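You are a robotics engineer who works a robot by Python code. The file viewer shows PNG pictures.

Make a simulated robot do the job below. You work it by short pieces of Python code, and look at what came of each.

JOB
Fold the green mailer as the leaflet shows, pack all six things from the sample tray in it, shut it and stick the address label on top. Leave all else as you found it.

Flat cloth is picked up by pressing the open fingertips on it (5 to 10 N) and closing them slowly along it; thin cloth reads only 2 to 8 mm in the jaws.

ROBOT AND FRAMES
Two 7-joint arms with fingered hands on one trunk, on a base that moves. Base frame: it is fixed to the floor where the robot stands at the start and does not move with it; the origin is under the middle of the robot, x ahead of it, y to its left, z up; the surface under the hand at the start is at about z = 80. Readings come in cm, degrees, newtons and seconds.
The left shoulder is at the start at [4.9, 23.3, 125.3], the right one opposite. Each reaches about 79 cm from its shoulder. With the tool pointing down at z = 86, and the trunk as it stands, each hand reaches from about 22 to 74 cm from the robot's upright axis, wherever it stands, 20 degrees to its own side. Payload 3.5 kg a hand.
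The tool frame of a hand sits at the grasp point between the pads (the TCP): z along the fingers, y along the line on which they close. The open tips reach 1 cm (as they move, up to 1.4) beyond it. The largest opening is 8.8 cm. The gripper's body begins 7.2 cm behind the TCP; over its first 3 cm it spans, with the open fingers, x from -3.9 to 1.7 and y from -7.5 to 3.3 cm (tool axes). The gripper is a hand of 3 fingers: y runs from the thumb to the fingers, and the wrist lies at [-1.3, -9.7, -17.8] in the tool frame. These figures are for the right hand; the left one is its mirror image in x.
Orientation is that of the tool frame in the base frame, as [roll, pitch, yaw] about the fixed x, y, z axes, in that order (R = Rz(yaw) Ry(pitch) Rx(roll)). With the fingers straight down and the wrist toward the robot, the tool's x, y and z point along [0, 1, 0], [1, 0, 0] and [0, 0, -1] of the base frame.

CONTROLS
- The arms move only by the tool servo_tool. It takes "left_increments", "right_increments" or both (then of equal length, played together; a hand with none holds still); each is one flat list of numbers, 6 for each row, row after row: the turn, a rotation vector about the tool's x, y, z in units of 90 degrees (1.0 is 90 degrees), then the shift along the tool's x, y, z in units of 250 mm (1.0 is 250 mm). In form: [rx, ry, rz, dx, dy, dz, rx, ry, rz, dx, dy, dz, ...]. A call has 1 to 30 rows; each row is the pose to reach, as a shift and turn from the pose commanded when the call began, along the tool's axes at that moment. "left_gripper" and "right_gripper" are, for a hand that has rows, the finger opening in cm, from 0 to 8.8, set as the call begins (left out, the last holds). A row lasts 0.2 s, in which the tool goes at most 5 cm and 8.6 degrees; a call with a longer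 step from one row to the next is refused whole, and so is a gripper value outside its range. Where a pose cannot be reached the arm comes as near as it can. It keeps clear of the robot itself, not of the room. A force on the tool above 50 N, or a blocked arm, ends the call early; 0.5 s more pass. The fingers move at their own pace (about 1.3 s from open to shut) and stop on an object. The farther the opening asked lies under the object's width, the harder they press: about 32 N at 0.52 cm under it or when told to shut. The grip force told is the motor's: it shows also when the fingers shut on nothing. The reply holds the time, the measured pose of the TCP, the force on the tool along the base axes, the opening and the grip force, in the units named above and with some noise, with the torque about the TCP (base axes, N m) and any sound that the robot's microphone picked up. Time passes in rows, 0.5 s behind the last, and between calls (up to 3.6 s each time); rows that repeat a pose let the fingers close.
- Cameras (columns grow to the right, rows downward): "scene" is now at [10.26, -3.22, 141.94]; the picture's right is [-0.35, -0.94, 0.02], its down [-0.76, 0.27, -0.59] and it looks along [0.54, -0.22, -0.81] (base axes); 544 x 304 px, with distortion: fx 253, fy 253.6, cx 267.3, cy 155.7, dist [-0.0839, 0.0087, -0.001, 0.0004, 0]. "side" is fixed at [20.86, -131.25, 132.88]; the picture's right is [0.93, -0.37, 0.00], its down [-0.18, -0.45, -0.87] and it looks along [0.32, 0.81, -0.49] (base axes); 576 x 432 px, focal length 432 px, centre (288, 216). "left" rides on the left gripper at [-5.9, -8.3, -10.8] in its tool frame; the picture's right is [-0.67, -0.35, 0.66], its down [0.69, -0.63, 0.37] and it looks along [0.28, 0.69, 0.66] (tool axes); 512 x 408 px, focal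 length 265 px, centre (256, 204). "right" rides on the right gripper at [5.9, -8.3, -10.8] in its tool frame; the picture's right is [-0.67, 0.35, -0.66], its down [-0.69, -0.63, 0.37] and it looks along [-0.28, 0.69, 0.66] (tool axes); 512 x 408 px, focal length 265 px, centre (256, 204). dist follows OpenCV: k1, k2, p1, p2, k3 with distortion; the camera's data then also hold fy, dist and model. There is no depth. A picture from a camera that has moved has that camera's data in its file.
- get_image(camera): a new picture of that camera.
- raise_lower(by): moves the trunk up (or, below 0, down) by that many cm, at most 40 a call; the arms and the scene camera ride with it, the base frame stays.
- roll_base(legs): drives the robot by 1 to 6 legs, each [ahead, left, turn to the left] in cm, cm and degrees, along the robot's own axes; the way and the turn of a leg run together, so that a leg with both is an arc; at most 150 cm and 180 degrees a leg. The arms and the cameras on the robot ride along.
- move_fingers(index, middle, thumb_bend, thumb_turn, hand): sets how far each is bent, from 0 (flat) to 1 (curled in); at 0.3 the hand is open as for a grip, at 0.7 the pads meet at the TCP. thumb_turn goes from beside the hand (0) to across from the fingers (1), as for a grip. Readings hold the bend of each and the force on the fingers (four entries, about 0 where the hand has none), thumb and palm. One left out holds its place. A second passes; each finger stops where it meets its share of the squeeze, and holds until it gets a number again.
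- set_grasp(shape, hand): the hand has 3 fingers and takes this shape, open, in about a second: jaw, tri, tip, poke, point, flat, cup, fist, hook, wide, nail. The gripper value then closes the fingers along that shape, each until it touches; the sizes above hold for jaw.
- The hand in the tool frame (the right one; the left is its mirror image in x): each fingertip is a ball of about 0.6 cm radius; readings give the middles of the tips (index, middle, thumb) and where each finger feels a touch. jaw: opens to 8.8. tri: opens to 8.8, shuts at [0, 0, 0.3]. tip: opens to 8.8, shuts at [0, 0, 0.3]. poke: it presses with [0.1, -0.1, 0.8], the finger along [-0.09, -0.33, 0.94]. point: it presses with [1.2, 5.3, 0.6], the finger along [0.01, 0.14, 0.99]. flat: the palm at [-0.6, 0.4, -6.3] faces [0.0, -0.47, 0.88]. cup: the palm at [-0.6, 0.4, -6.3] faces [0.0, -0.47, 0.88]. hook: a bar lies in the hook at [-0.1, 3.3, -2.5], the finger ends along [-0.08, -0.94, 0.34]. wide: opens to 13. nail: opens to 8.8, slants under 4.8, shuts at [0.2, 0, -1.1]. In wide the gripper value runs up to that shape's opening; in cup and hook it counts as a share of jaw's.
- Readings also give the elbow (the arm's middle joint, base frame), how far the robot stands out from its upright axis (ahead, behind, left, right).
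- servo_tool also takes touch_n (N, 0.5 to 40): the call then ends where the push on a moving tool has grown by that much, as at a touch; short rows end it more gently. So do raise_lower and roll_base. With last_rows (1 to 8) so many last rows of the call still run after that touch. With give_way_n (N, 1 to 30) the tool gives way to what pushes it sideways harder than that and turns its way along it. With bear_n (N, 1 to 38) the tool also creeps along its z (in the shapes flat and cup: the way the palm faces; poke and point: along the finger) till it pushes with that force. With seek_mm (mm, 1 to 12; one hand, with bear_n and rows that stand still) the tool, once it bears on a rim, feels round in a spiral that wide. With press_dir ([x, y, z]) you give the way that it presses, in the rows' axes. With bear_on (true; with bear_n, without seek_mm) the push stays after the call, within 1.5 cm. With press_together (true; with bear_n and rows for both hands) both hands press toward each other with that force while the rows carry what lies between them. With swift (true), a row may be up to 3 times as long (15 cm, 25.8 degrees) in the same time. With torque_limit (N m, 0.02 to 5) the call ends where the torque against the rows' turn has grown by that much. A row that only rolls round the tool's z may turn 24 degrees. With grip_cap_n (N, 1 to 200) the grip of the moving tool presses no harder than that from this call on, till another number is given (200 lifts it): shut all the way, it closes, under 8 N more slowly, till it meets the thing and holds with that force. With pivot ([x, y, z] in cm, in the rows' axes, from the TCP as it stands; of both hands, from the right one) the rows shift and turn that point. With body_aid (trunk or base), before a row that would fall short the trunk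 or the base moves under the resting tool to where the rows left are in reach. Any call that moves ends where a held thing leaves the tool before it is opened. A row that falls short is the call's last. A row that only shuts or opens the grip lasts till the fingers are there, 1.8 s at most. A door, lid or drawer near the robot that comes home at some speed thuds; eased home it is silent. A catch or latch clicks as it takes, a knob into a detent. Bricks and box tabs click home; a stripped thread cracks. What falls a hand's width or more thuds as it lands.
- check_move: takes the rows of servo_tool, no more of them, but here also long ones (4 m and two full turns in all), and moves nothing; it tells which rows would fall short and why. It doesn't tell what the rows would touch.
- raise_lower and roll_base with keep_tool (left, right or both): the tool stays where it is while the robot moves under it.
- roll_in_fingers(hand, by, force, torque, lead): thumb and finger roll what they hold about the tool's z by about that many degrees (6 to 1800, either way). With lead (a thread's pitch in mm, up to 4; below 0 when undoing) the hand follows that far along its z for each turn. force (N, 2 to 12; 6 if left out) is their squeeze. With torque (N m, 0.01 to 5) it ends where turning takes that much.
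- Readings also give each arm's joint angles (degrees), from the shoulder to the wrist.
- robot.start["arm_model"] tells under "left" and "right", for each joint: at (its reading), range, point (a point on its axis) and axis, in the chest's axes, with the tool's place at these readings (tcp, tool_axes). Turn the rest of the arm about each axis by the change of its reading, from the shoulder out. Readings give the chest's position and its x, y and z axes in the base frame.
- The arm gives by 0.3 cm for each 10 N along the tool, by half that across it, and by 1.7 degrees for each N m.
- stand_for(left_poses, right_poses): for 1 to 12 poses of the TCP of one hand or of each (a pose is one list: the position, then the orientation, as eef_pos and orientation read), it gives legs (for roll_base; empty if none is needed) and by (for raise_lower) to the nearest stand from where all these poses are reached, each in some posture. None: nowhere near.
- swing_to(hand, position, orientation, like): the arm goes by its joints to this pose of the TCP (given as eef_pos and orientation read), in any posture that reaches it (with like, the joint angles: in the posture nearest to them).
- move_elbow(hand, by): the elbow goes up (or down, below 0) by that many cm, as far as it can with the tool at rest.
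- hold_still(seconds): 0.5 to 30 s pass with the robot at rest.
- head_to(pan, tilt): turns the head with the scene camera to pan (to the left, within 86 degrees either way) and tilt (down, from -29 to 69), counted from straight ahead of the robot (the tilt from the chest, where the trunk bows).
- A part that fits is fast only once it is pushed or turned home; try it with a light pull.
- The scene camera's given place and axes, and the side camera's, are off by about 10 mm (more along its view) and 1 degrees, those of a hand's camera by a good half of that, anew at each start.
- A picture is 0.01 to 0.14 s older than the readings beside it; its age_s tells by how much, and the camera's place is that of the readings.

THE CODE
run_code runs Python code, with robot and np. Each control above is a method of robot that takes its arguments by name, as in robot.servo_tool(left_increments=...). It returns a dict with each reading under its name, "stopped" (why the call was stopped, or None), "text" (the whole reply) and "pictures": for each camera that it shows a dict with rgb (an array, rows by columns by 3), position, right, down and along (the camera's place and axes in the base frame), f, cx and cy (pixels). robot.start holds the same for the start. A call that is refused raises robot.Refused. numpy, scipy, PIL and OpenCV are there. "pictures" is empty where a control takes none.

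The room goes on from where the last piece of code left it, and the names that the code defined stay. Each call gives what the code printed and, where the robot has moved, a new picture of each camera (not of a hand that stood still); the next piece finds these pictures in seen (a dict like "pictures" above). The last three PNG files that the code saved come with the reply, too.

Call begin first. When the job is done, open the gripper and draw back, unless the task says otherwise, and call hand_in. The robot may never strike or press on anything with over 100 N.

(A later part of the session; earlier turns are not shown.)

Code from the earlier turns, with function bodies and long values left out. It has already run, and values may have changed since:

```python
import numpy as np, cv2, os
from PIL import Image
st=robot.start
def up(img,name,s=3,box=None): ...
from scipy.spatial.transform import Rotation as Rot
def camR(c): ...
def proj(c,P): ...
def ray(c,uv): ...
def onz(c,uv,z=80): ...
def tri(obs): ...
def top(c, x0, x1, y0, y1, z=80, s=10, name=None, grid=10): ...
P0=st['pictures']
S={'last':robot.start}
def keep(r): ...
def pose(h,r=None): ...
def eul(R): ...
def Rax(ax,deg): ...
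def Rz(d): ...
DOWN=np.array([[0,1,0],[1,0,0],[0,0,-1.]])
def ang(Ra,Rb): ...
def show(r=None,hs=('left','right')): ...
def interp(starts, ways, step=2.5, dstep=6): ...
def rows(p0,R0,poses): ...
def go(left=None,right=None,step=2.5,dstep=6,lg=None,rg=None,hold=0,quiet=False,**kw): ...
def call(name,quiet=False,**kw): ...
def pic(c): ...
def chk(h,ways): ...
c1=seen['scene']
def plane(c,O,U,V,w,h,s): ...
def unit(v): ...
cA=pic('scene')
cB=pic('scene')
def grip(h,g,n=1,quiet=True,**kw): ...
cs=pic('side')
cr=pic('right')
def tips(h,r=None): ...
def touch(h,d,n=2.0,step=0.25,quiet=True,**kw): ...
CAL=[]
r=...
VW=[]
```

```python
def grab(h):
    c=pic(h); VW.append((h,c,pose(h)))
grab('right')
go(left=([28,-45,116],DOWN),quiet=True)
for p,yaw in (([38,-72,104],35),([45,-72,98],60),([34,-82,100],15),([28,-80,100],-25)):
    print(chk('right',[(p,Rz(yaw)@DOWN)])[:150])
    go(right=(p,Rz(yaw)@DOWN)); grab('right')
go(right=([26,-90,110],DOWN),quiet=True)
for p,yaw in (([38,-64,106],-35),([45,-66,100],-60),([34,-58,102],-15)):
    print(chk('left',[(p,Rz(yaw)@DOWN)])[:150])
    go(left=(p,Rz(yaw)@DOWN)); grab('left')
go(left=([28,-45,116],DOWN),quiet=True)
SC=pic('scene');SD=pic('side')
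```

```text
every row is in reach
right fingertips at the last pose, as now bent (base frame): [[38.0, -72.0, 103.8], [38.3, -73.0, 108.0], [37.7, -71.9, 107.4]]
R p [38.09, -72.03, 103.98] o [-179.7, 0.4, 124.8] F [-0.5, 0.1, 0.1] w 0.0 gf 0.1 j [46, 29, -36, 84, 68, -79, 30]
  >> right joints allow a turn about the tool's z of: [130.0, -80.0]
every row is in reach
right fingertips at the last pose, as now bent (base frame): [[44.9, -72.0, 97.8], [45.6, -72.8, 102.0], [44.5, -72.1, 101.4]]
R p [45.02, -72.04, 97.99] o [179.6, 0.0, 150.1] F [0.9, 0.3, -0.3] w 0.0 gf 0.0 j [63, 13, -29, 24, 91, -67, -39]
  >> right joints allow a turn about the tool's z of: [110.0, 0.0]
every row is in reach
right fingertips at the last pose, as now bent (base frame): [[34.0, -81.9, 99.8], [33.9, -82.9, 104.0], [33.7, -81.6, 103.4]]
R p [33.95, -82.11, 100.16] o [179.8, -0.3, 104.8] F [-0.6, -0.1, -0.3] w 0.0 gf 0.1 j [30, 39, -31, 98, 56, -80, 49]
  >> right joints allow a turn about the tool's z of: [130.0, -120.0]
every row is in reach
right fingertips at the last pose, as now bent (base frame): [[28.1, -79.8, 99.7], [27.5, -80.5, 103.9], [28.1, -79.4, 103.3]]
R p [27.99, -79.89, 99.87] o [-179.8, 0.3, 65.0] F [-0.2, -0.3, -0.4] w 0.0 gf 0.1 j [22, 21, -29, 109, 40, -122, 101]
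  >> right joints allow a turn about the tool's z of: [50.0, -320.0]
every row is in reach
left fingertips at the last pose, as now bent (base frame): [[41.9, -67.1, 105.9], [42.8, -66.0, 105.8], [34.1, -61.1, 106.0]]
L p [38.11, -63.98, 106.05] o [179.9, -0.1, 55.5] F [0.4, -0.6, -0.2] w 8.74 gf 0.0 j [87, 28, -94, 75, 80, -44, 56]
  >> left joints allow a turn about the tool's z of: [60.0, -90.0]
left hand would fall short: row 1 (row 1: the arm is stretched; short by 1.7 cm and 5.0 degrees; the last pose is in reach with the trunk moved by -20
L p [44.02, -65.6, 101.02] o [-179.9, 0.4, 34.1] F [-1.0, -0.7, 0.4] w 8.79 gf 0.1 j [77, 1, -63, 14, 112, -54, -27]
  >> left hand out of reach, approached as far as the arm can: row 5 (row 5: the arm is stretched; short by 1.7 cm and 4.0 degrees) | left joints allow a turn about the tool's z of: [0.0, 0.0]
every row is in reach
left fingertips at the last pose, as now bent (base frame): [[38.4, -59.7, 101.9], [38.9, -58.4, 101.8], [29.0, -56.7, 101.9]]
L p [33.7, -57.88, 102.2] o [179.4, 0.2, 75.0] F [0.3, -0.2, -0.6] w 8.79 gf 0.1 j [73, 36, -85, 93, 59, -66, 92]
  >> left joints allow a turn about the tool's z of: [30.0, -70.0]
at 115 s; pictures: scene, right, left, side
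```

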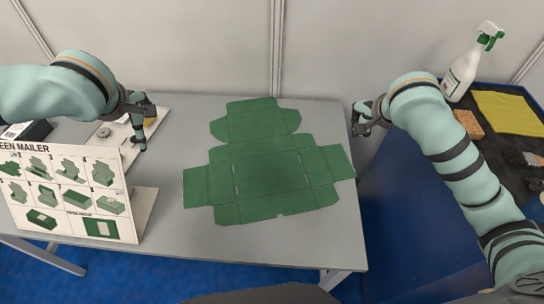

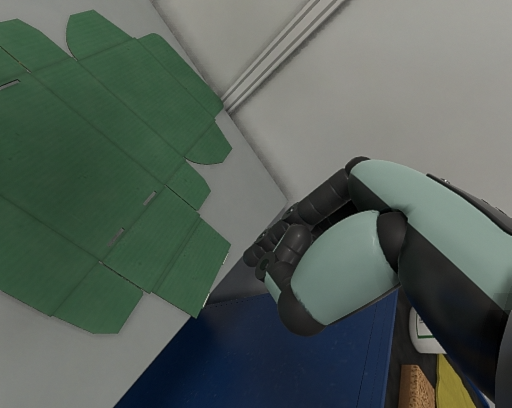

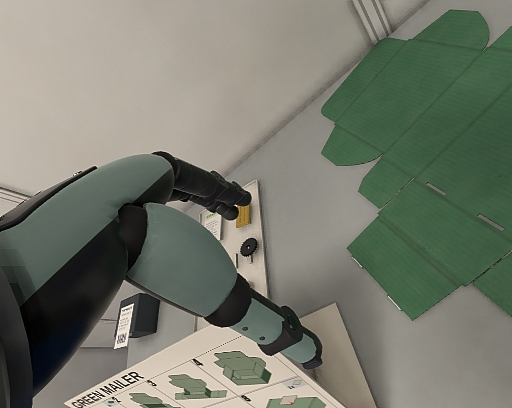

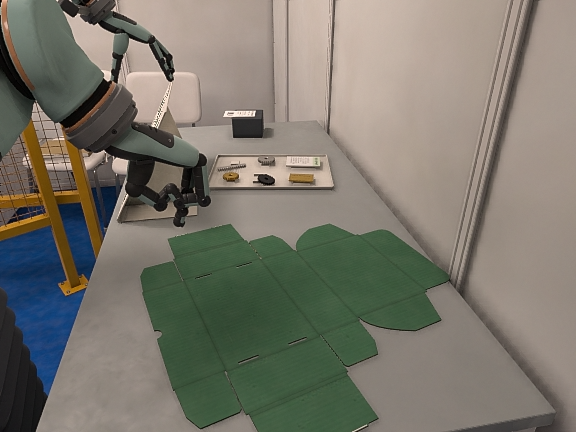

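```python
from scipy.optimize import least_squares
from scipy import ndimage as ndi
# half outline (v>0), u toward lid
HALF0=np.array([[-16.2,0],[-16.2,12.25],[-15.9,17.4],[-14.7,19.8],[-8.6,19.8],[-8.25,20.6],[-7.95,20.6],[-7.45,29.0],[7.45,29.0],[7.95,20.6],[8.25,20.6],[8.6,19.8],[14.7,19.8],[15.9,17.4],[16.2,11.4],[16.8,13.2],[18.2,15],[22.8,18.5],[28.6,18.5],[31.3,11.4],[31.9,11.4],[31.9,10.8],[38.0,10.8],[39.0,10.3],[39.4,9.3],[39.4,0]])
def greenness(rgb):
    f=rgb.astype(np.float32); return (f[...,1]-0.5*(f[...,0]+f[...,2]))/(f.sum(-1)/3+12)
def edges(c,thr=0.2):
    f=c['rgb'].astype(np.float32); g=cv2.GaussianBlur(greenness(c['rgb']),(0,0),0.6)
    m=(g>thr)&(f[...,1]>f[...,2]*1.15)
    m=ndi.binary_opening(m,iterations=2); m=ndi.binary_closing(m,iterations=2); 
    lab,n=ndi.label(m); sz=ndi.sum(m,lab,range(1,n+1)); m=ndi.binary_fill_holes(np.isin(lab,1+np.where(sz>800)[0]))
    cs,_=cv2.findContours(m.astype(np.uint8),cv2.RETR_EXTERNAL,cv2.CHAIN_APPROX_NONE)
    pts=np.vstack([k[:,0] for k in cs]).astype(float)
    sm=cv2.GaussianBlur(m.astype(np.float32),(0,0),2); gy,gx=np.gradient(sm)
    L=f.mean(-1); out=[]
    t=np.arange(-4,4.01,0.25)
    for x,y in pts[::3]:
        if x<7 or y<7 or x>m.shape[1]-8 or y>m.shape[0]-8: continue
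        nn=-np.array([gx[int(y),int(x)],gy[int(y),int(x)]]); k=np.linalg.norm(nn)
        if k<1e-3: continue
        nn/=k; R_=ndi.map_coordinates(f[...,0],[y+t*nn[1],x+t*nn[0]],order=1); G_=ndi.map_coordinates(f[...,1],[y+t*nn[1],x+t*nn[0]],order=1)
        a,b=R_[:4].mean(),R_[-4:].mean()
        if b<a+35 or G_[-4:].mean()>b*1.1: continue
        i=np.where(R_<(a+b)/2)[0][-1]
        if i>=len(t)-1: continue
        tt=t[i]+0.25*((a+b)/2-R_[i])/(R_[i+1]-R_[i]); out.append([x+tt*nn[0],y+tt*nn[1]])
    return np.array(out)
def corr(c,d):
    c=dict(c); Rc=camR(c); c['position']=np.asarray(c['position'])+Rc.T@d[3:6]
    Rn=Rot.from_rotvec(np.radians(d[:3])).as_matrix()@Rc
    c['right'],c['down'],c['along']=Rn; return c
def norm_pts(c,uv):
    x=np.c_[(uv[:,0]-c['cx'])/c['f'],(uv[:,1]-c['cy'])/c.get('fy',c['f'])]
    if c.get('dist') is not None: x=cv2.undistortPoints(x[:,None],np.eye(3),np.array(c['dist'],float))[:,0]
    return np.c_[x,np.ones(len(x))]
def sdist(q,poly):
    a=poly[:-1];b=poly[1:];d=b-a
    t=np.clip(((q[:,None]-a)*d).sum(-1)/((d*d).sum(-1)+1e-9),0,1); e=q[:,None]-(a+t[...,None]*d)
    D=np.linalg.norm(e,axis=-1); i=D.argmin(1); k=np.arange(len(q))
    s=np.sign(d[i,0]*e[k,i,1]-d[i,1]*e[k,i,0]); return D[k,i]*s
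views=[(h,c) for h,c,_ in VW]+[('scene',SC),('side',SD),('scene',P0['scene'])]
EP=[norm_pts(c,edges(c)+0.0) for h,c in views]; print([len(e) for e in EP])
names=['left','right','scene','side']
def resid(x,ret=False):
    bx,by,bt=x[:3]; D={n:x[3+6*i:9+6*i] for i,n in enumerate(names)}; H=HALF0+x[27:].reshape(-1,2); out=[]
    for (h,c),e in zip(views,EP):
        cc=corr(c,D[h]); d=e@camR(cc); P=cc['position']+d*((80.15-cc['position'][2])/d[:,2])[:,None]
        q=(P[:,:2]-[bx,by])@Rz(bt)[:2,:2]; q[:,1]=abs(q[:,1]); out.append(sdist(q,H)/0.15/3)
    if ret: return out
    pr=[D[n]/np.array([.7]*3+[.7]*3 if n in('left','right') else [1.2]*3+[1.2]*3) for n in names]
    return np.concatenate(out+pr+[x[27:]/0.3])
x0=np.r_[37.3,-72.2,3.5,np.zeros(24+HALF0.size)]
sol=least_squares(resid,x0,loss='soft_l1',f_scale=0.7,max_nfev=30)
x=sol.x;print(x[:3]);print(x[3:27].reshape(4,6));print((HALF0+x[27:].reshape(-1,2)).T)
print([round(float(np.median(abs(o))*.45),2) for o in resid(x,True)])
```

```text
[242, 192, 236, 236, 160, 155, 174, 182, 118, 159, 169, 166, 267, 133]
[ 37.84 -71.95   4.28]
[[ 0.04  0.02  0.23 -0.01 -0.32 -0.1 ]
 [-0.4   0.11  0.61 -0.5  -0.25 -0.25]
 [ 0.01 -0.52 -0.    0.79 -0.21 -0.39]
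 [ 0.14 -0.58 -0.26  0.68 -0.32  1.12]]
[[-16.18 -16.3  -15.7  -14.54  -8.42  -8.31  -8.    -7.66   7.51   7.8    8.25   8.2   14.4   15.71  16.08  16.54  18.2   22.83  28.92  31.44  32.15
   31.88  37.98  39.05  39.61  39.52]
 [  0.    12.04  17.47  20.08  19.92  20.76  20.66  29.27  29.27  20.53  20.76  19.87  20.    17.29   6.8   13.05  15.35  18.6   18.64  11.49  11.5
   11.02  10.96  10.31   9.27  -0.  ]]
[0.23, 0.03, 0.05, 0.16, 0.05, 0.03, 0.03, 0.05, 0.04, 0.06, 0.05, 0.07, 0.04, 0.17]
at 115 s; pictures: none, as the robot has not moved
```

```python
CD={n:x[3+6*i:9+6*i].copy() for i,n in enumerate(names)}
def cam(n): return corr(pic(n),CD[n])
def sn(n): return corr(seen[n],CD[n])
tiles=[]
def mark(c,Ps,half=30,s=5,rad=0.6):
    u=proj(c,np.array(Ps)); cu=u[0].astype(int)
    im=np.array(Image.fromarray(c['rgb']).crop((cu[0]-half,cu[1]-half,cu[0]+half,cu[1]+half)).resize((2*half*s,)*2,Image.LANCZOS))
    for P,q in zip(Ps,u):
        rr=rad*c['f']/np.dot(P-c['position'],c['along'])*s
        cv2.circle(im,tuple(((q-cu+half+.5)*s).astype(int).tolist()),int(rr),(255,255,0),1)
    return im
for n,c,t in CAL:
    if n!='right': tiles.append(mark(corr(c,CD[n]),t[:1],25,5))
r=call('hold_still',seconds=.5,quiet=True)
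cl=cam('left');cr=cam('right')
tiles+= [mark(cl,tips('left')[:2],25,5),mark(cl,tips('left')[2:],25,5),mark(cr,tips('right')[:1],25,5),mark(cam('side'),tips('right')[:1],25,5)]
Image.fromarray(np.vstack([np.hstack(tiles[i:i+4]) for i in (0,4,8)])).save('a.png')
```

```text
at 115 s; pictures: scene, side, a.png
```

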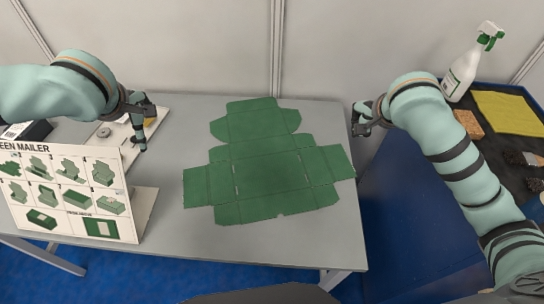

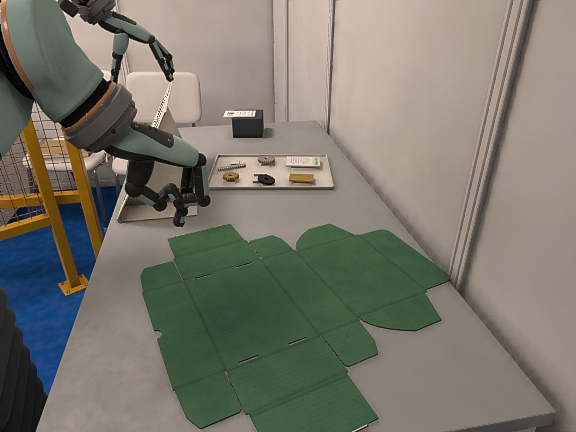

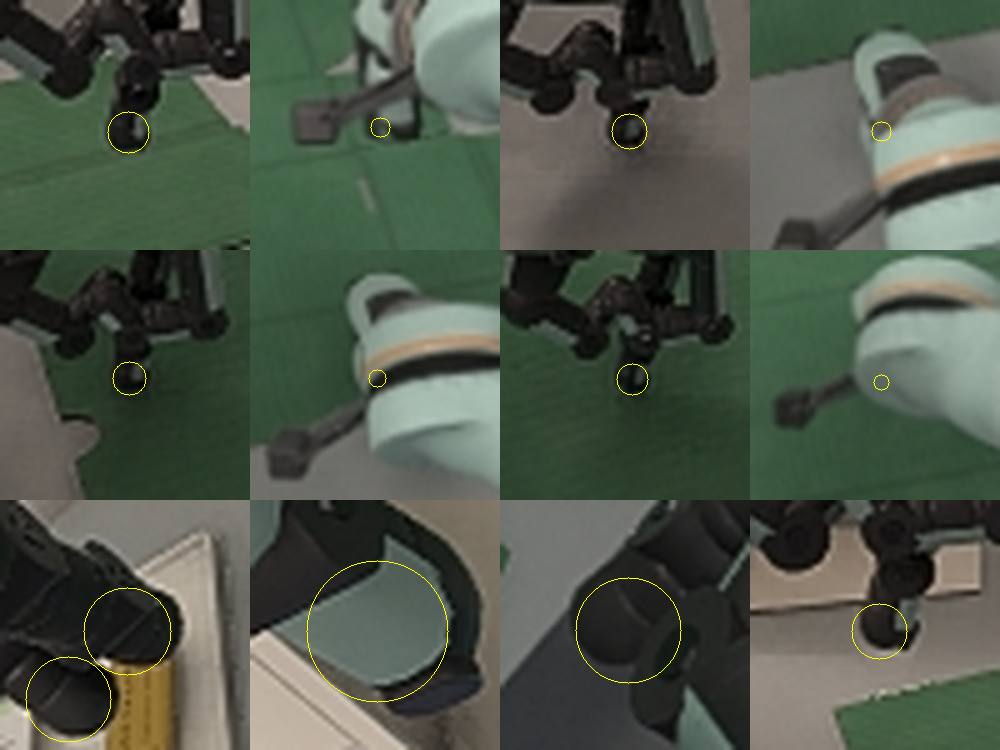

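```python
ZT=79.9; ZB=80.05   # table, card mid-plane
B=dict(x=37.84,y=-71.95,t=4.28)
A={k:0. for k in 'F K L T FL FR KL KR SL SR BL BR IL IR DL DR'.split()}
HU,HV,HH=8.27,12.55,7.95
def rect(u0,u1,v0,v1): return [(u0,v0),(u1,v0),(u1,v1),(u0,v1)]
PAN={'base':(None,None,None,rect(-HU,HU,-HV,HV)),
 'F':('base',(-HU,0),(0,1,0),rect(-16.22,-HU,-12.25,12.25)),
 'K':('base',(HU,0),(0,-1,0),rect(HU,16.2,-12.25,12.25)),
 'L':('K',(16.2,0),(0,-1,0),rect(16.2,32.0,-11.45,11.45)),
 'T':('L',(32.0,0),(0,-1,0),[(32,-11),(38,-11),(39.05,-10.3),(39.55,-9.3),(39.55,9.3),(39.05,10.3),(38,11),(32,11)])}
for s,n in ((1,'L'),(-1,'R')):
    m=lambda P:[(u,v*s) for u,v in P]
    PAN['F'+n]=('F',(0,12.25*s),(s,0,0),m([(-8.45,12.25),(-16.1,12.25),(-15.7,17.4),(-14.5,20),(-8.45,20)]))
    PAN['K'+n]=('K',(0,12.25*s),(s,0,0),m([(8.45,12.25),(16.1,12.25),(15.7,17.4),(14.5,20),(8.45,20)]))
    PAN['S'+n]=('base',(0,HV*s),(s,0,0),m(rect(-HU,HU,HV,20.7)))
    PAN['B'+n]=('S'+n,(0,20.7*s),(s,0,0),m(rect(-7.9,7.9,20.7,21.55)))
    PAN['I'+n]=('B'+n,(0,21.55*s),(s,0,0),m([(-7.9,21.55),(7.9,21.55),(7.55,29.25),(-7.55,29.25)]))
    PAN['D'+n]=('L',(0,11.45*s),(s,0,0),m([(16.3,11.45),(16.7,13.05),(18.2,15.35),(22.8,18.6),(28.9,18.6),(31.4,11.45)]))
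def bR(B_=None):
    b=B_ or B; return Rz(b['t'])@Rax([0,1,0],b.get('p',0))@Rax([1,0,0],b.get('r',0))
def W(u,v,w=0,B_=None):
    b=B_ or B; return np.array([b['x'],b['y'],b.get('z',ZB)])+bR(b)@np.array([u,v,w],float)
def toB(P): return bR().T@(np.array(P,float)-W(0,0,0))
def TF(n,A_=None,B_=None):
    a=A_ or A
    if n=='base': return bR(B_),W(0,0,0,B_)
    par,h,ax,_=PAN[n]; Rp,tp=TF(par,a,B_); Rh=Rax(ax,a[n]); h=np.array([h[0],h[1],0.])
    return Rp@Rh,tp+Rp@(h-Rh@h)
def PP(n,u,v,w=0,A_=None,B_=None):
    R,t=TF(n,A_,B_); return t+R@np.array([u,v,w],float)
def poly(n,A_=None,B_=None):
    R,t=TF(n,A_,B_); q=np.array(PAN[n][3],float); return np.c_[q,np.zeros(len(q))]@R.T+t
def drawline(im,c,a,b,s,off,col,n=8):
    u=proj(c,a+(b-a)*np.linspace(0,1,n)[:,None]); ok=(abs(u)<3000).all(1)
    u=((u-off+.5)*s*16).astype(np.int32)
    for i in range(n-1):
        if ok[i] and ok[i+1]: cv2.line(im,tuple(u[i].tolist()),tuple(u[i+1].tolist()),col,1,cv2.LINE_AA,4)
def ov(c,s=2,box=None,name=None,pans=None,gam=0.8):
    H_,W_=c['rgb'].shape[:2]; box=box or (0,0,W_,H_)
    im=np.array(Image.fromarray(c['rgb']).crop(box).resize((int((box[2]-box[0])*s),int((box[3]-box[1])*s)),Image.BICUBIC))
    im=(255*(im/255.)**gam).astype(np.uint8)
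    for n in (PAN if pans is None else pans):
        q=poly(n)
        for i in range(len(q)): drawline(im,c,q[i],q[(i+1)%len(q)],s,np.array(box[:2]),(255,60,255))
    if name: Image.fromarray(im).save(name)
    return im
sc=corr(SC,CD['scene'])
for uv in [(368,270),(341,101),(130,246),(250,259),(200,95)]: print(onz(sc,uv,ZT))
call('raise_lower',by=-14)
r=S['last'];print(r['chest position'],r['chest axes'],r['stands out'])
ov(cam('side'),2,name='a.png');
```

```text
[  2.41 -94.39  79.9 ]
[  71.08 -108.74   79.9 ]
[ 17.94 -28.11  79.9 ]
[ 10.2  -62.55  79.9 ]
[ 83.21 -47.27  79.9 ]
L p [28.07, -45.22, 102.15] o [-179.8, -0.8, 89.9] F [-0.5, 0.1, 0.5] w 8.79 gf 0.1 j [83, 69, -72, 129, 84, -93, 111]
R p [26.15, -90.01, 96.19] o [179.9, 0.0, 90.0] F [0.6, -0.1, 0.1] w 0.0 gf 0.2 j [27, 70, -23, 131, 73, -94, 84]
[-17.31, -62.16, 118.71] [[0.995, 0.0046, -0.0993], [-0.0046, 1.0, 0.0004], [0.0993, 0.0, 0.9951]] [52.2, 25.8, 51.5, 58.4]
at 118 s; pictures: scene, right, left, side, a.png
```

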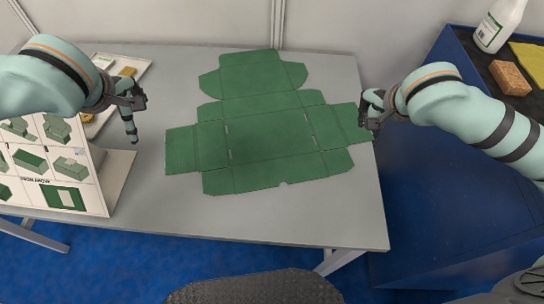

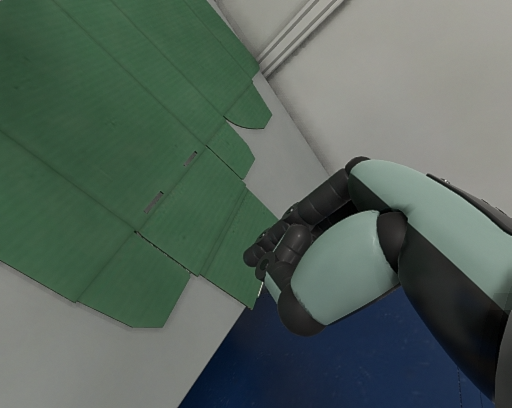

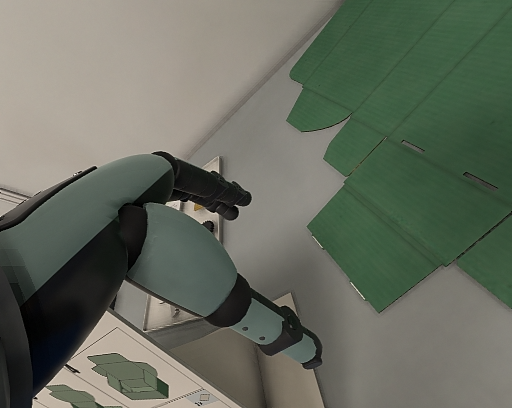

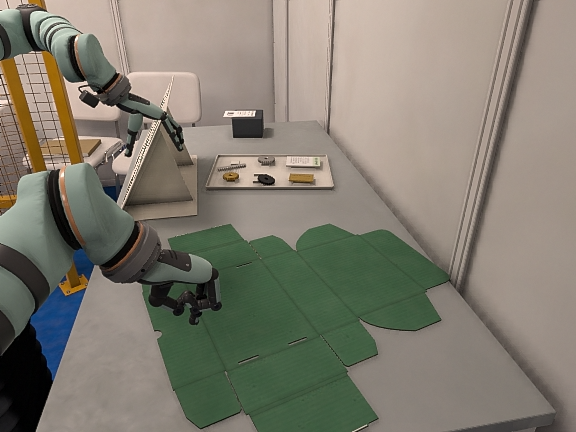

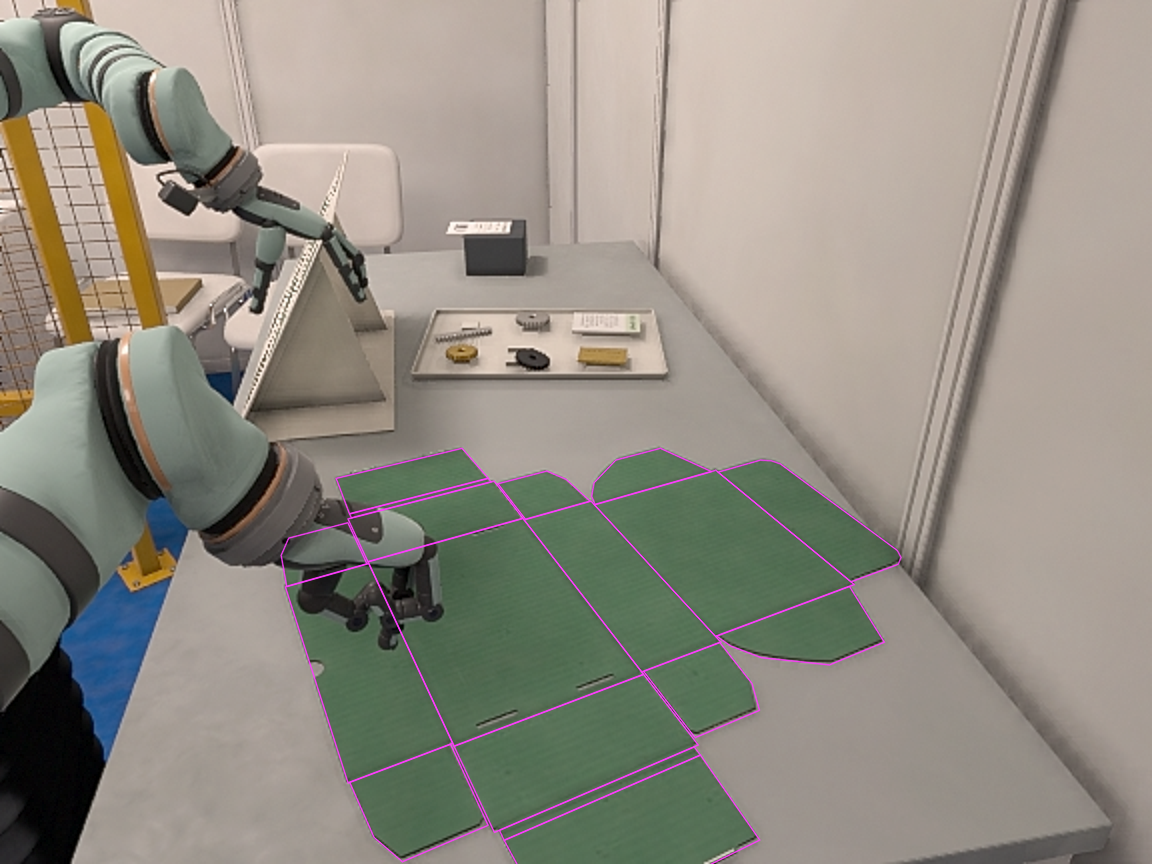

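```python
AM=st['arm_model']
def fk(h,q,r=None,chest=None):
    r=r or S['last']; m=AM[h]; Rc=np.array(r['chest axes']).T; pc=np.array(r['chest position'])
    if chest is not None: pc,Rc=chest
    R=np.eye(3);t=np.zeros(3);pts=[];axs=[]
    for i in range(7):
        p=np.array(m['point'][i]);a=np.array(m['axis'][i]); pts.append(R@p+t); axs.append(R@a)
        Rj=Rax(a,q[i]-m['at'][i]); t=t+R@(p-Rj@p); R=R@Rj
    tcp=R@np.array(m['tcp'])+t; Rt=R@np.array(m['tool_axes']).T
    return np.array(pts)@Rc.T+pc, Rc@tcp+pc, Rc@Rt, np.array(axs)@Rc.T
r=S['last']
for h in('left','right'):
    pts,tcp,Rt,_=fk(h,r[h+'_joint angles']); print(pts,tcp,r[h+'_eef_pos'],r[h+'_elbow'])
ca=corr(cA,CD['scene']);cb=corr(cB,CD['scene'])
for n,a,b in [('post1 base',(509,228),(495,289)),('post2 base',(618,247),(625,315)),('sign low r',(637,41),(655,81)),('sign low l',(513,33),(495,66)),('cab front',(478,196),(458,254)),('bottle top',(456,115),(432,155))]:
    print(n,tri([(ca,np.array(a)/2),(cb,np.array(b)/2)]))
```

```text
[[-13.64 -44.67 118.43]
 [-11.54 -38.44 119.89]
 [ -5.92 -31.43 120.8 ]
 [  9.44 -16.85 122.78]
 [ 14.2  -25.13 121.99]
 [ 18.32 -44.04 120.02]
 [ 21.62 -43.98 115.62]] [ 27.96 -45.12 102.19] [28.07, -45.22, 102.15] [9.48, -16.92, 123.31]
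[[ -13.48  -79.28  118.46]
 [ -12.5   -85.94  118.6 ]
 [ -10.21  -94.28  115.99]
 [  -2.08 -112.95  109.84]
 [   5.39 -106.99  110.73]
 [  16.17  -91.17  114.07]
 [  19.5   -91.19  109.7 ]] [ 25.95 -89.96  96.34] [26.15, -90.01, 96.19] [-2.57, -112.87, 109.89]
post1 base (array([ -10.7 , -117.49,   90.19]), [np.float64(0.04043492307935159), np.float64(0.04043492307935167)])
post2 base (array([ -37.39, -112.27,   89.82]), [np.float64(0.020435096676562126), np.float64(0.020435096676580104)])
sign low r (array([ -34.96, -103.99,  136.35]), [np.float64(0.056657485328980954), np.float64(0.05665748532899931)])
sign low l (array([ -12.63, -113.97,  134.89]), [np.float64(0.034154386790032694), np.float64(0.03415438679006731)])
cab front (array([  -3.55, -117.21,   98.63]), [np.float64(0.042619512364118935), np.float64(0.042619512364133)])
bottle top (array([   3.74, -131.93,  112.65]), [np.float64(0.004914979184659577), np.float64(0.0049149791846602375)])
at 118 s; pictures: none, as the robot has not moved
```

```python
TA=-12.0; RT=Rz(TA)
def T(a,b,z): return RT@np.array([a,b,z],float)
def toT(p): return np.array(p,float)@RT
c0=corr(P0['scene'],CD['scene']);c1_=corr(c1,CD['scene'])
LC=[tri([(c0,a),(c1_,b)])[0] for a,b in [((139.5,156.5),(152,116)),((364.5,133),(299,102)),((351,250),(302,193)),((175.5,276),(175,209))]]
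print(toT(np.array(LC)))
def quadpts(a,b,c,d,n=20,m=16):
    s=np.linspace(0,1,n)[:,None,None];t=np.linspace(0,1,m)[None,:,None]; a,b,c,d=map(np.array,(a,b,c,d))
    return ((a*(1-s)+b*s)*(1-t)+(d*(1-s)+c*s)*t).reshape(-1,3)
OBS={'leaflet':np.vstack([quadpts(*LC),quadpts(T(36,-22,103),T(36,-22,103),T(41,-22,80),T(24,-22,80),8,10),quadpts(T(23,-25.5,80.3),T(42,-25.5,80.3),T(42,16,80.3),T(23,16,80.3),10,10)]),
 'post':np.vstack([np.linspace([-10.7,-116.3,88],[-11.5,-114,145],30),np.linspace([-37.4,-111,88],[-36,-105,145],30),quadpts([-12,-114,134],[-36,-105,134],[-36,-105,146],[-12,-114,146],10,4)]),
 'cab':np.vstack([quadpts([-3,-117,98.6],[63,-131,98.6],[63,-131,60],[-3,-117,60],25,10),np.linspace([4,-129,98],[4,-129,113],6),np.linspace([54,-138,98],[54,-138,122],6)]),
 'wall':quadpts(T(93,-100,80),T(93,45,80),T(93,45,130),T(93,-100,130),40,12)}
def segd(P,a,b):
    d=b-a;t=np.clip((P-a)@d/(d@d+1e-9),0,1);return np.linalg.norm(P-a-t[:,None]*d,axis=1)
def caps(h,q,chest=None):
    pts,p,R,ax=fk(h,q,chest=chest); s=1 if h=='right' else -1; tf=lambda x,y,z:p+R@np.array([s*x,y,z])
    return [('upper',pts[1],pts[3],6.2),('fore',pts[3],pts[4],5.6),('fore2',pts[4],pts[5],5.2),('wrist',pts[5],tf(-1.3,-6.6,-13.6),5.0),('flange',tf(-1.3,-6.6,-13.6),tf(-1.3,-5.8,-12.5),4.2),('cam',tf(5.9,-8.6,-11.2),tf(5.9,-8.6,-11.2),2.6),('palm',tf(-.3,-3,-9.5),tf(-.2,3,-6.8),2.1)]
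def clear(h,q=None,chest=None):
    q=S['last'][h+'_joint angles'] if q is None else q; out={}
    C=caps(h,q,chest)
    for n,P in OBS.items(): out[n]=min((float(segd(P,a,b).min()-r),k) for k,a,b,r in C)
    out['table']=min((float(min(a[2],b[2])-r-ZT),k) for k,a,b,r in C)
    return out
def cstr(c,lim=12): return ' '.join('%s:%.1f(%s)'%(k,v[0],v[1]) for k,v in c.items() if v[0]<lim)
def ik(h,p,R,q0=None,it=60,chest=None):
    q=np.array(S['last'][h+'_joint angles'] if q0 is None else q0,float); rg=np.array(AM[h]['range'])
    for _ in range(it):
        pts,tp,tR,ax=fk(h,q,chest=chest); e=np.r_[(p-tp)/25,Rot.from_matrix(R@tR.T).as_rotvec()]
        if np.linalg.norm(e)<2e-3: break
        J=np.vstack([np.cross(ax,tp-pts).T/25,ax.T]); free=np.ones(7,bool)
        for _ in range(3):
            Jf=J*free; dq=np.degrees(Jf.T@np.linalg.solve(Jf@Jf.T+2e-3*np.eye(6),e)); dq*=min(1,8/(abs(dq).max()+1e-9))
            bad=((q+dq<rg[:,0]+2)&(dq<0))|((q+dq>rg[:,1]-2)&(dq>0))
            if not bad.any(): break
            free&=~bad
        q=np.clip(q+dq,rg[:,0],rg[:,1])
    return q,np.linalg.norm(e)*25
def pre(h,ways,verbose=True):
    if isinstance(ways,tuple): ways=[ways]
    path=interp({h:pose(h)},{h:[(np.array(p,float),R) for p,R in ways]},4,10)[h]; q=None; worst={}; em=0
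    for p,R in path:
        q,e=ik(h,p,R,q); em=max(em,e)
        for k,v in clear(h,q).items():
            if k not in worst or v<worst[k]: worst[k]=v
    t=chk(h,[(p,R) for p,R in ways]).split('\n')[0]
    if verbose: print('PRE',h,'ikerr %.1f'%em,q.astype(int),cstr(worst),'|',t[:330])
    return worst,em,t
_show=show
def show(r=None,hs=('left','right')):
    r=r or S['last']
    for h in hs:
        p,R=pose(h,r); print(h[0].upper(),'T',toT(p),'box',toB(p),'F',r.get(h+'_mean force',r[h+'_contact_force']),'w',r[h+'_grip_width'],'ff',r[h+'_finger forces'],'j',[int(x) for x in r[h+'_joint angles']],cstr(clear(h),8))
    ex=[l for l in r['text'].split('\n') if not l.startswith(('left_','right_','time_s','trunk travel','robot x','stands out','chest ','head pan','left joints allow','right joints allow','stopped'))]
    if ex: print('  >>',' | '.join(ex)[:600])
    if r.get('stopped'): print('STOPPED',r['stopped'][:130])
show()
pre('left',([33,-57,106],DOWN));pre('right',([36,-80,98],DOWN))
```

```text
[[ 38.77  15.39 106.8 ]
 [ 38.46 -25.79 106.93]
 [ 23.71 -26.07  80.96]
 [ 24.04  15.4   80.62]]
L T [ 36.86 -38.4  102.15] box [-7.75 27.38 22.1 ] F [-0.5, 0.1, 0.5] w 8.79 ff [0.0, 0.0, 0.0, 0.0, 0.0, 0.0] j [83, 69, -72, 129, 84, -93, 111] 
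R T [ 44.29 -82.61  96.19] box [-13.01 -17.14  16.14] F [0.6, -0.1, 0.1] w 0.0 ff [0.1, 0.1, 0.1, 0.0, 0.0, 0.0] j [27, 70, -23, 131, 73, -94, 84] post:3.0(upper) cab:5.8(upper)
PRE left ikerr 0.0 [  94   46  -73  108   91 -101  115]  | every row is in reach
PRE right ikerr 0.0 [  53   48  -37  109   73 -106   88] post:6.9(upper) cab:5.9(upper) | every row is in reach
at 118 s; pictures: scene, side
```

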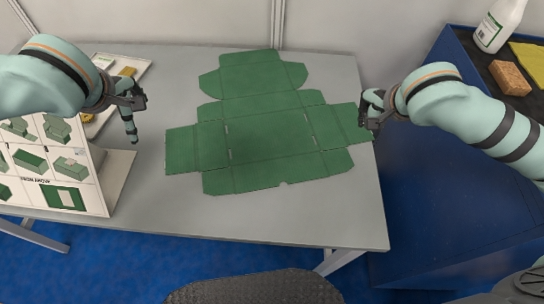

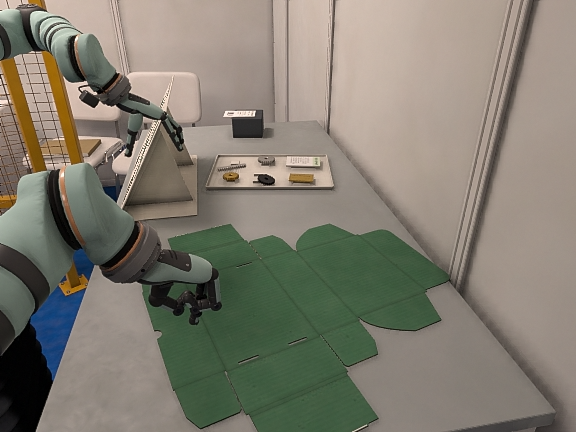

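```python
go(left=([33,-57,106],DOWN),right=([36,-80,98],DOWN))
call('roll_base',legs=[[0,11,0],[0,0,-12.2]])
r=S['last'];xy=r['robot x, y, heading'];print(xy,toT([xy[0],xy[1],0]))
t=toT([xy[0],xy[1],0])
call('roll_base',legs=[[float(-2-t[0]),float(-52-t[1]),0]])
r=call('head_to',pan=-8,tilt=50,quiet=True);xy=r['robot x, y, heading'];print(xy,toT([xy[0],xy[1],0]))
```

```text
L T [ 44.22 -48.81 105.92] box [-3.6  15.32 25.87] F [0.7, -0.2, 0.8] w 8.79 ff [0.0, 0.0, 0.0, 0.0, 0.0, 0.0] j [95, 46, -73, 109, 91, -101, 116] 
R T [ 51.73 -70.69  97.83] box [-2.53 -7.78 17.78] F [-0.2, 1.1, 0.7] w 0.0 ff [0.1, 0.1, 0.0, 0.1, 0.0, 0.1] j [53, 48, -38, 110, 73, -107, 89] 
L T [ 44.08 -48.56 105.96] box [-3.67 15.61 25.91] F [-0.7, -0.1, 0.2] w 8.79 ff [0.1, 0.0, 0.0, 0.1, 0.1, 0.0] j [95, 46, -73, 109, 91, -100, 116] 
R T [ 46.89 -71.72  97.79] box [-7.46 -7.41 17.74] F [-0.5, 0.4, 0.8] w 0.0 ff [0.0, 0.1, 0.1, 0.0, 0.0, 0.0] j [53, 48, -38, 110, 73, -106, 89] 
[-17.44, -51.06, -11.9] [ -6.44 -53.57   0.  ]
L T [ 48.86 -46.98 105.87] box [ 1.36 15.78 25.82] F [-0.3, -0.2, 0.0] w 8.79 ff [0.1, 0.0, 0.1, 0.0, 0.1, 0.1] j [95, 46, -73, 109, 91, -101, 116] 
R T [ 51.47 -70.06  97.65] box [-2.6  -7.11 17.6 ] F [0.4, 0.5, 0.1] w 0.0 ff [0.1, 0.1, 0.1, 0.0, 0.0, 0.0] j [53, 48, -38, 110, 73, -106, 89] 
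[-12.85, -50.28, -11.8] [ -2.12 -51.85   0.  ]
at 124 s; pictures: scene, right, left, side
```

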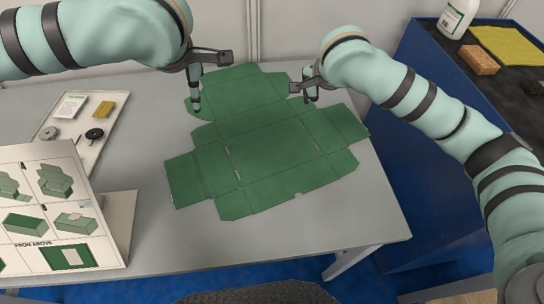

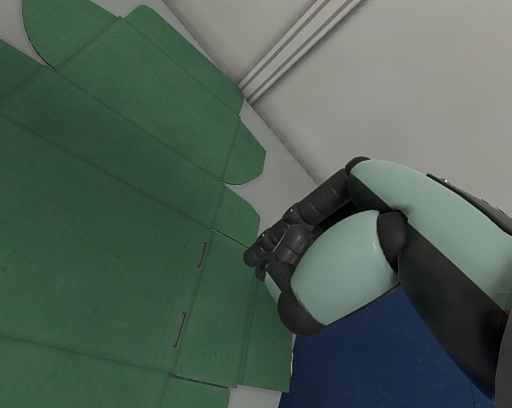

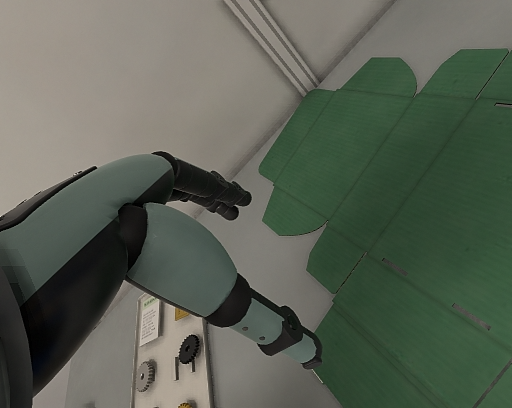

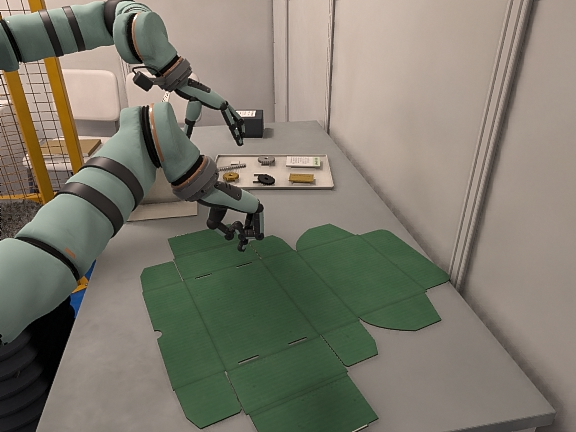

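```python
DT=RT@DOWN
go(left=(T(45,-42,104),DT),quiet=True)
call('set_grasp',quiet=True,shape='jaw',hand='right')
Rb=Rz(B['t'])@DOWN
pre('right',[(W(0,0,8),Rb),(W(0,0,1),Rb),(T(42,-60,81),DT)])
go(right=[(W(0,0,8),Rb),(W(0,0,2.2),Rb)])
r=touch('right',[0,0,-2.5],4,step=0.2,quiet=False)
print(tips('right'))
```

```text
PRE right ikerr 0.0 [  31   26  -48  110   37 -102   93] table:5.8(palm) | every row is in reach
R T [ 51.91 -62.53  82.12] box [-0.07 -0.    2.07] F [1.0, 0.3, 0.6] w 8.25 ff [0.1, 0.1, 0.0, 0.0, 0.0, 0.1] j [45, 34, -48, 92, 49, -76, 63] table:7.2(palm)
R T [ 51.94 -62.57  81.29] box [-0.04 -0.05  1.24] F [0.4, -1.0, 0.5] w 8.25 ff [0.1, 0.4, 0.0, 0.0, 0.1, 0.0] j [44, 33, -49, 91, 47, -74, 63] table:6.4(palm)
STOPPED stopped in row 8 (right hand): the force on the tool changed by as much as was asked; the commanded pose now lies on the row's lin
[[ 42.62 -71.17  81.05]
 [ 42.88 -72.56  81.07]
 [ 32.82 -72.28  81.18]]
at 130 s; pictures: scene, right, left, side
```

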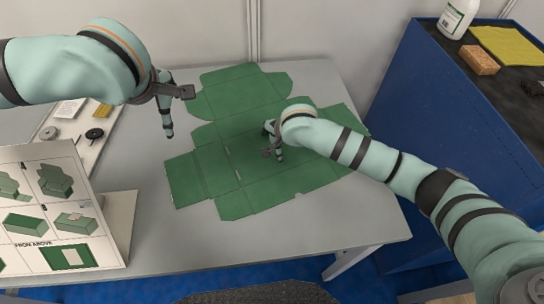

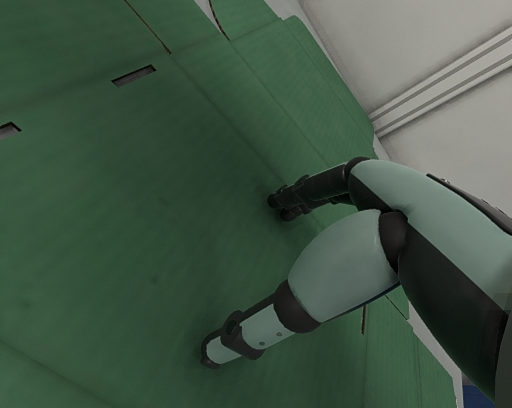

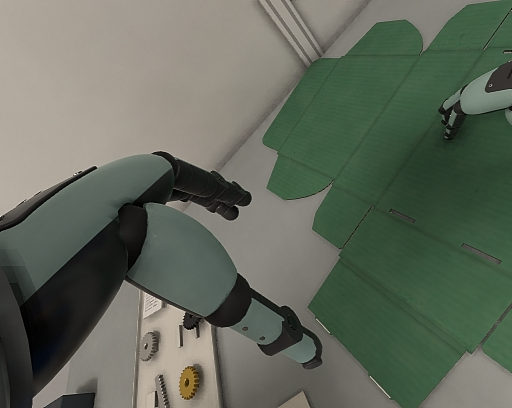

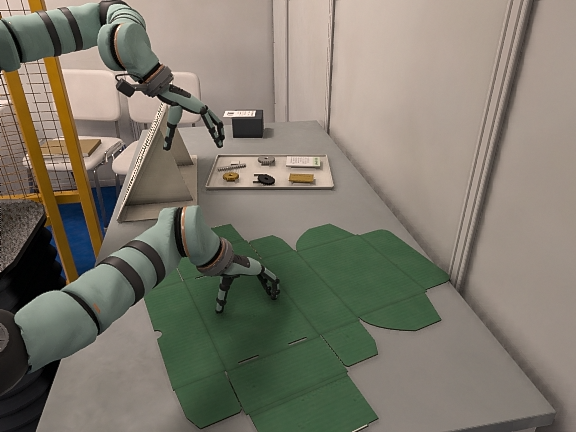

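```python
r=keep(robot.servo_tool(right_increments=[0.]*6*6,bear_n=8)); show(r,('right',)); print(tips('right'))
z=pose('right')[0][2]
r=go(right=(T(42,-60.5,z),DT),step=0.7,dstep=1.2,bear_n=8)
print(tips('right'))
go(right=(T(42,-60.5,z+3),DT),quiet=True)
go(right=(T(36,-84,98),DT))
def fitflat(cams):
    EPs=[(c,norm_pts(c,edges(c))) for c in cams]; H=HALF0+x[27:].reshape(-1,2)
    def f(y):
        out=[]
        for cc,e in EPs:
            d=e@camR(cc); P=cc['position']+d*((80.15-cc['position'][2])/d[:,2])[:,None]
            q=(P[:,:2]-y[:2])@Rz(y[2])[:2,:2]; q[:,1]=abs(q[:,1]); out.append(sdist(q,H))
        return np.concatenate(out)
    y=np.array([B['x'],B['y'],B['t']])
    for fs in (1,0.15): y=least_squares(f,y,loss='cauchy',f_scale=fs).x
    B.update(x=y[0],y=y[1],t=y[2]); print('B',toT(W(0,0)),y[2]-TA,np.median(abs(f(y))))
p=T(42,-60.5,0);B.update(x=p[0],y=p[1],t=TA)
fitflat([cam('side'),cam('scene'),cam('left')])
```

```text
R T [ 51.95 -62.5   81.07] box [-0.02  0.01  1.02] F [-1.4, -1.03, 6.19] w 8.25 ff [0.0, 8.2, 0.1, 0.1, 0.0, 0.1] j [44, 33, -49, 91, 46, -73, 63] table:6.2(palm)
[[ 42.65 -71.11  80.9 ]
 [ 42.9  -72.5   80.92]
 [ 32.84 -72.22  80.89]]
R T [ 42.15 -60.4   81.18] box [-8.84  4.78  1.13] F [2.9, -0.8, 7.8] w 8.17 ff [0.0, 7.4, 0.1, 0.0, 0.0, 0.0] j [31, 27, -47, 111, 37, -103, 91] table:6.3(palm)
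[[ 33.54 -68.32  80.98]
 [ 33.36 -69.68  80.83]
 [ 23.77 -66.76  81.04]]
R T [ 36.   -84.29  97.88] box [-21.44 -16.43  17.83] F [0.5, 0.2, -0.2] w 8.21 ff [0.0, 0.1, 0.1, 0.0, 0.0, 0.0] j [6, 64, 4, 139, 81, -102, 75] post:8.0(upper)
B [ 51.84 -62.52  80.05] 16.177118915673383 0.06137727297337764
at 139 s; pictures: scene, right, side
```

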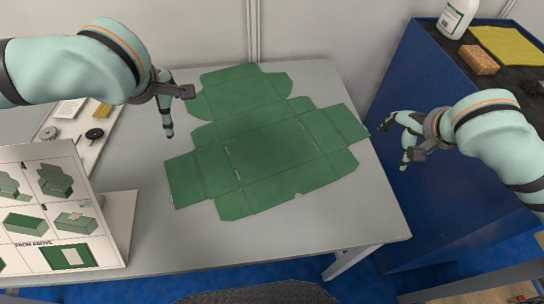

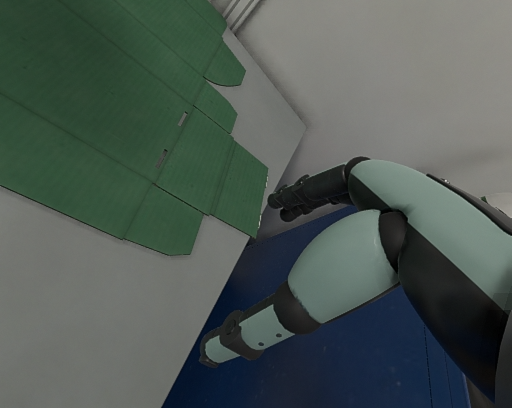

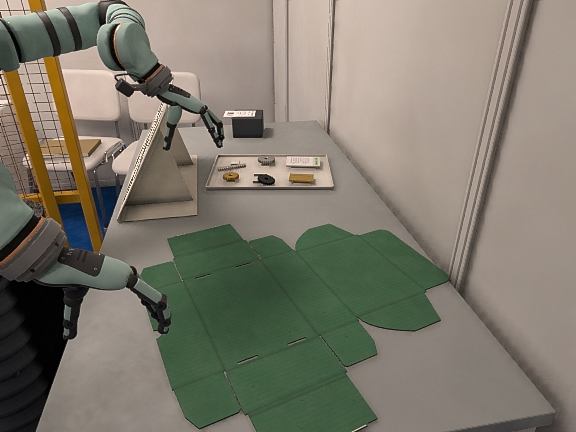

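```python
def shape(h,s,g=None,**kw):
    call('set_grasp',quiet=True,shape=s,hand=h)
    if g is not None:
        for i in range(3):
            r=grip(h,g,**kw)
            if abs(r[h+'_grip_width']-g)<0.3: break
    else: call('hold_still',quiet=True,seconds=1.0)
def tipat(h,P,R,i=1):
    return (np.array(P,float)-R@np.array(S['last'][h+'_fingertips'][i]),R)
shape('right','flat');shape('left','flat')
print(S['last']['left_fingertips'],S['last']['right_fingertips'])
Rl=Rz(TA-10)@DOWN; Rr=Rz(TA+20)@DOWN
wl=[tipat('left',W(0,9,10),Rl),tipat('left',W(0,9,2),Rl)];wr=[tipat('right',W(0,-10,10),Rr),tipat('right',W(0,-10,2),Rr)]
pre('left',wl);pre('right',wr)
go(left=wl,right=wr)
touch('left',[0,0,-2.5],3,step=0.2,quiet=False);touch('right',[0,0,-2.5],3,step=0.2,quiet=False)
print(tips('left'),tips('right'))
```

```text
[[-0.88, 7.83, -1.66], [0.92, 8.95, -1.63], [-3.37, 4.82, -4.04]] [[1.02, 8.11, -2.12], [-0.95, 8.89, -1.65], [3.56, 4.65, -4.02]]
PRE left ikerr 0.0 [ 69  26 -91 103  49 -88 122] leaflet:-0.2(fore) table:5.2(palm) | every row is in reach
PRE right ikerr 0.0 [ 19  38 -23 104  52 -74  36] post:8.4(upper) table:5.2(palm) | every row is in reach
L T [ 40.49 -53.27  80.39] box [-8.32 12.05  0.34] F [0.1, -1.0, 0.2] w 0.0 ff [0.0, 0.0, 0.1, 0.0, 0.0, 0.0] j [69, 26, -91, 103, 50, -88, 122] leaflet:-0.3(fore) table:5.4(palm)
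R T [ 45.91 -74.1   80.35] box [-8.92 -9.47  0.3 ] F [0.4, -0.2, -0.3] w 8.07 ff [0.0, 0.0, 0.0, 0.1, 0.0, 0.0] j [20, 39, -24, 105, 52, -74, 37] table:5.4(palm)
L T [ 40.51 -53.15  78.97] box [-8.28 12.16 -1.08] F [0.7, -0.3, 1.8] w 0.0 ff [0.1, 1.7, 0.1, 0.0, 0.0, 0.0] j [68, 26, -91, 101, 47, -87, 122] leaflet:-0.5(fore) table:4.1(palm)
STOPPED stopped in row 10 (left hand): the force on the tool changed by as much as was asked; the commanded pose now lies on the row's lin
R T [ 46.09 -74.05  78.95] box [-8.73 -9.47 -1.1 ] F [-0.7, -0.5, 0.0] w 8.07 ff [0.0, 1.6, 0.0, 0.1, 0.2, 0.1] j [19, 38, -25, 103, 50, -71, 35] table:4.1(palm)
STOPPED stopped in row 10 (right hand): the force on the tool changed by as much as was asked; the commanded pose now lies on the row's li
[[ 35.75 -64.36  81.19]
 [ 37.2  -62.91  80.67]
 [ 31.82 -65.39  83.04]] [[ 37.56 -79.9   81.15]
 [ 38.68 -81.6   80.94]
 [ 33.95 -78.02  83.  ]]
at 153 s; pictures: scene, right, left, side
```

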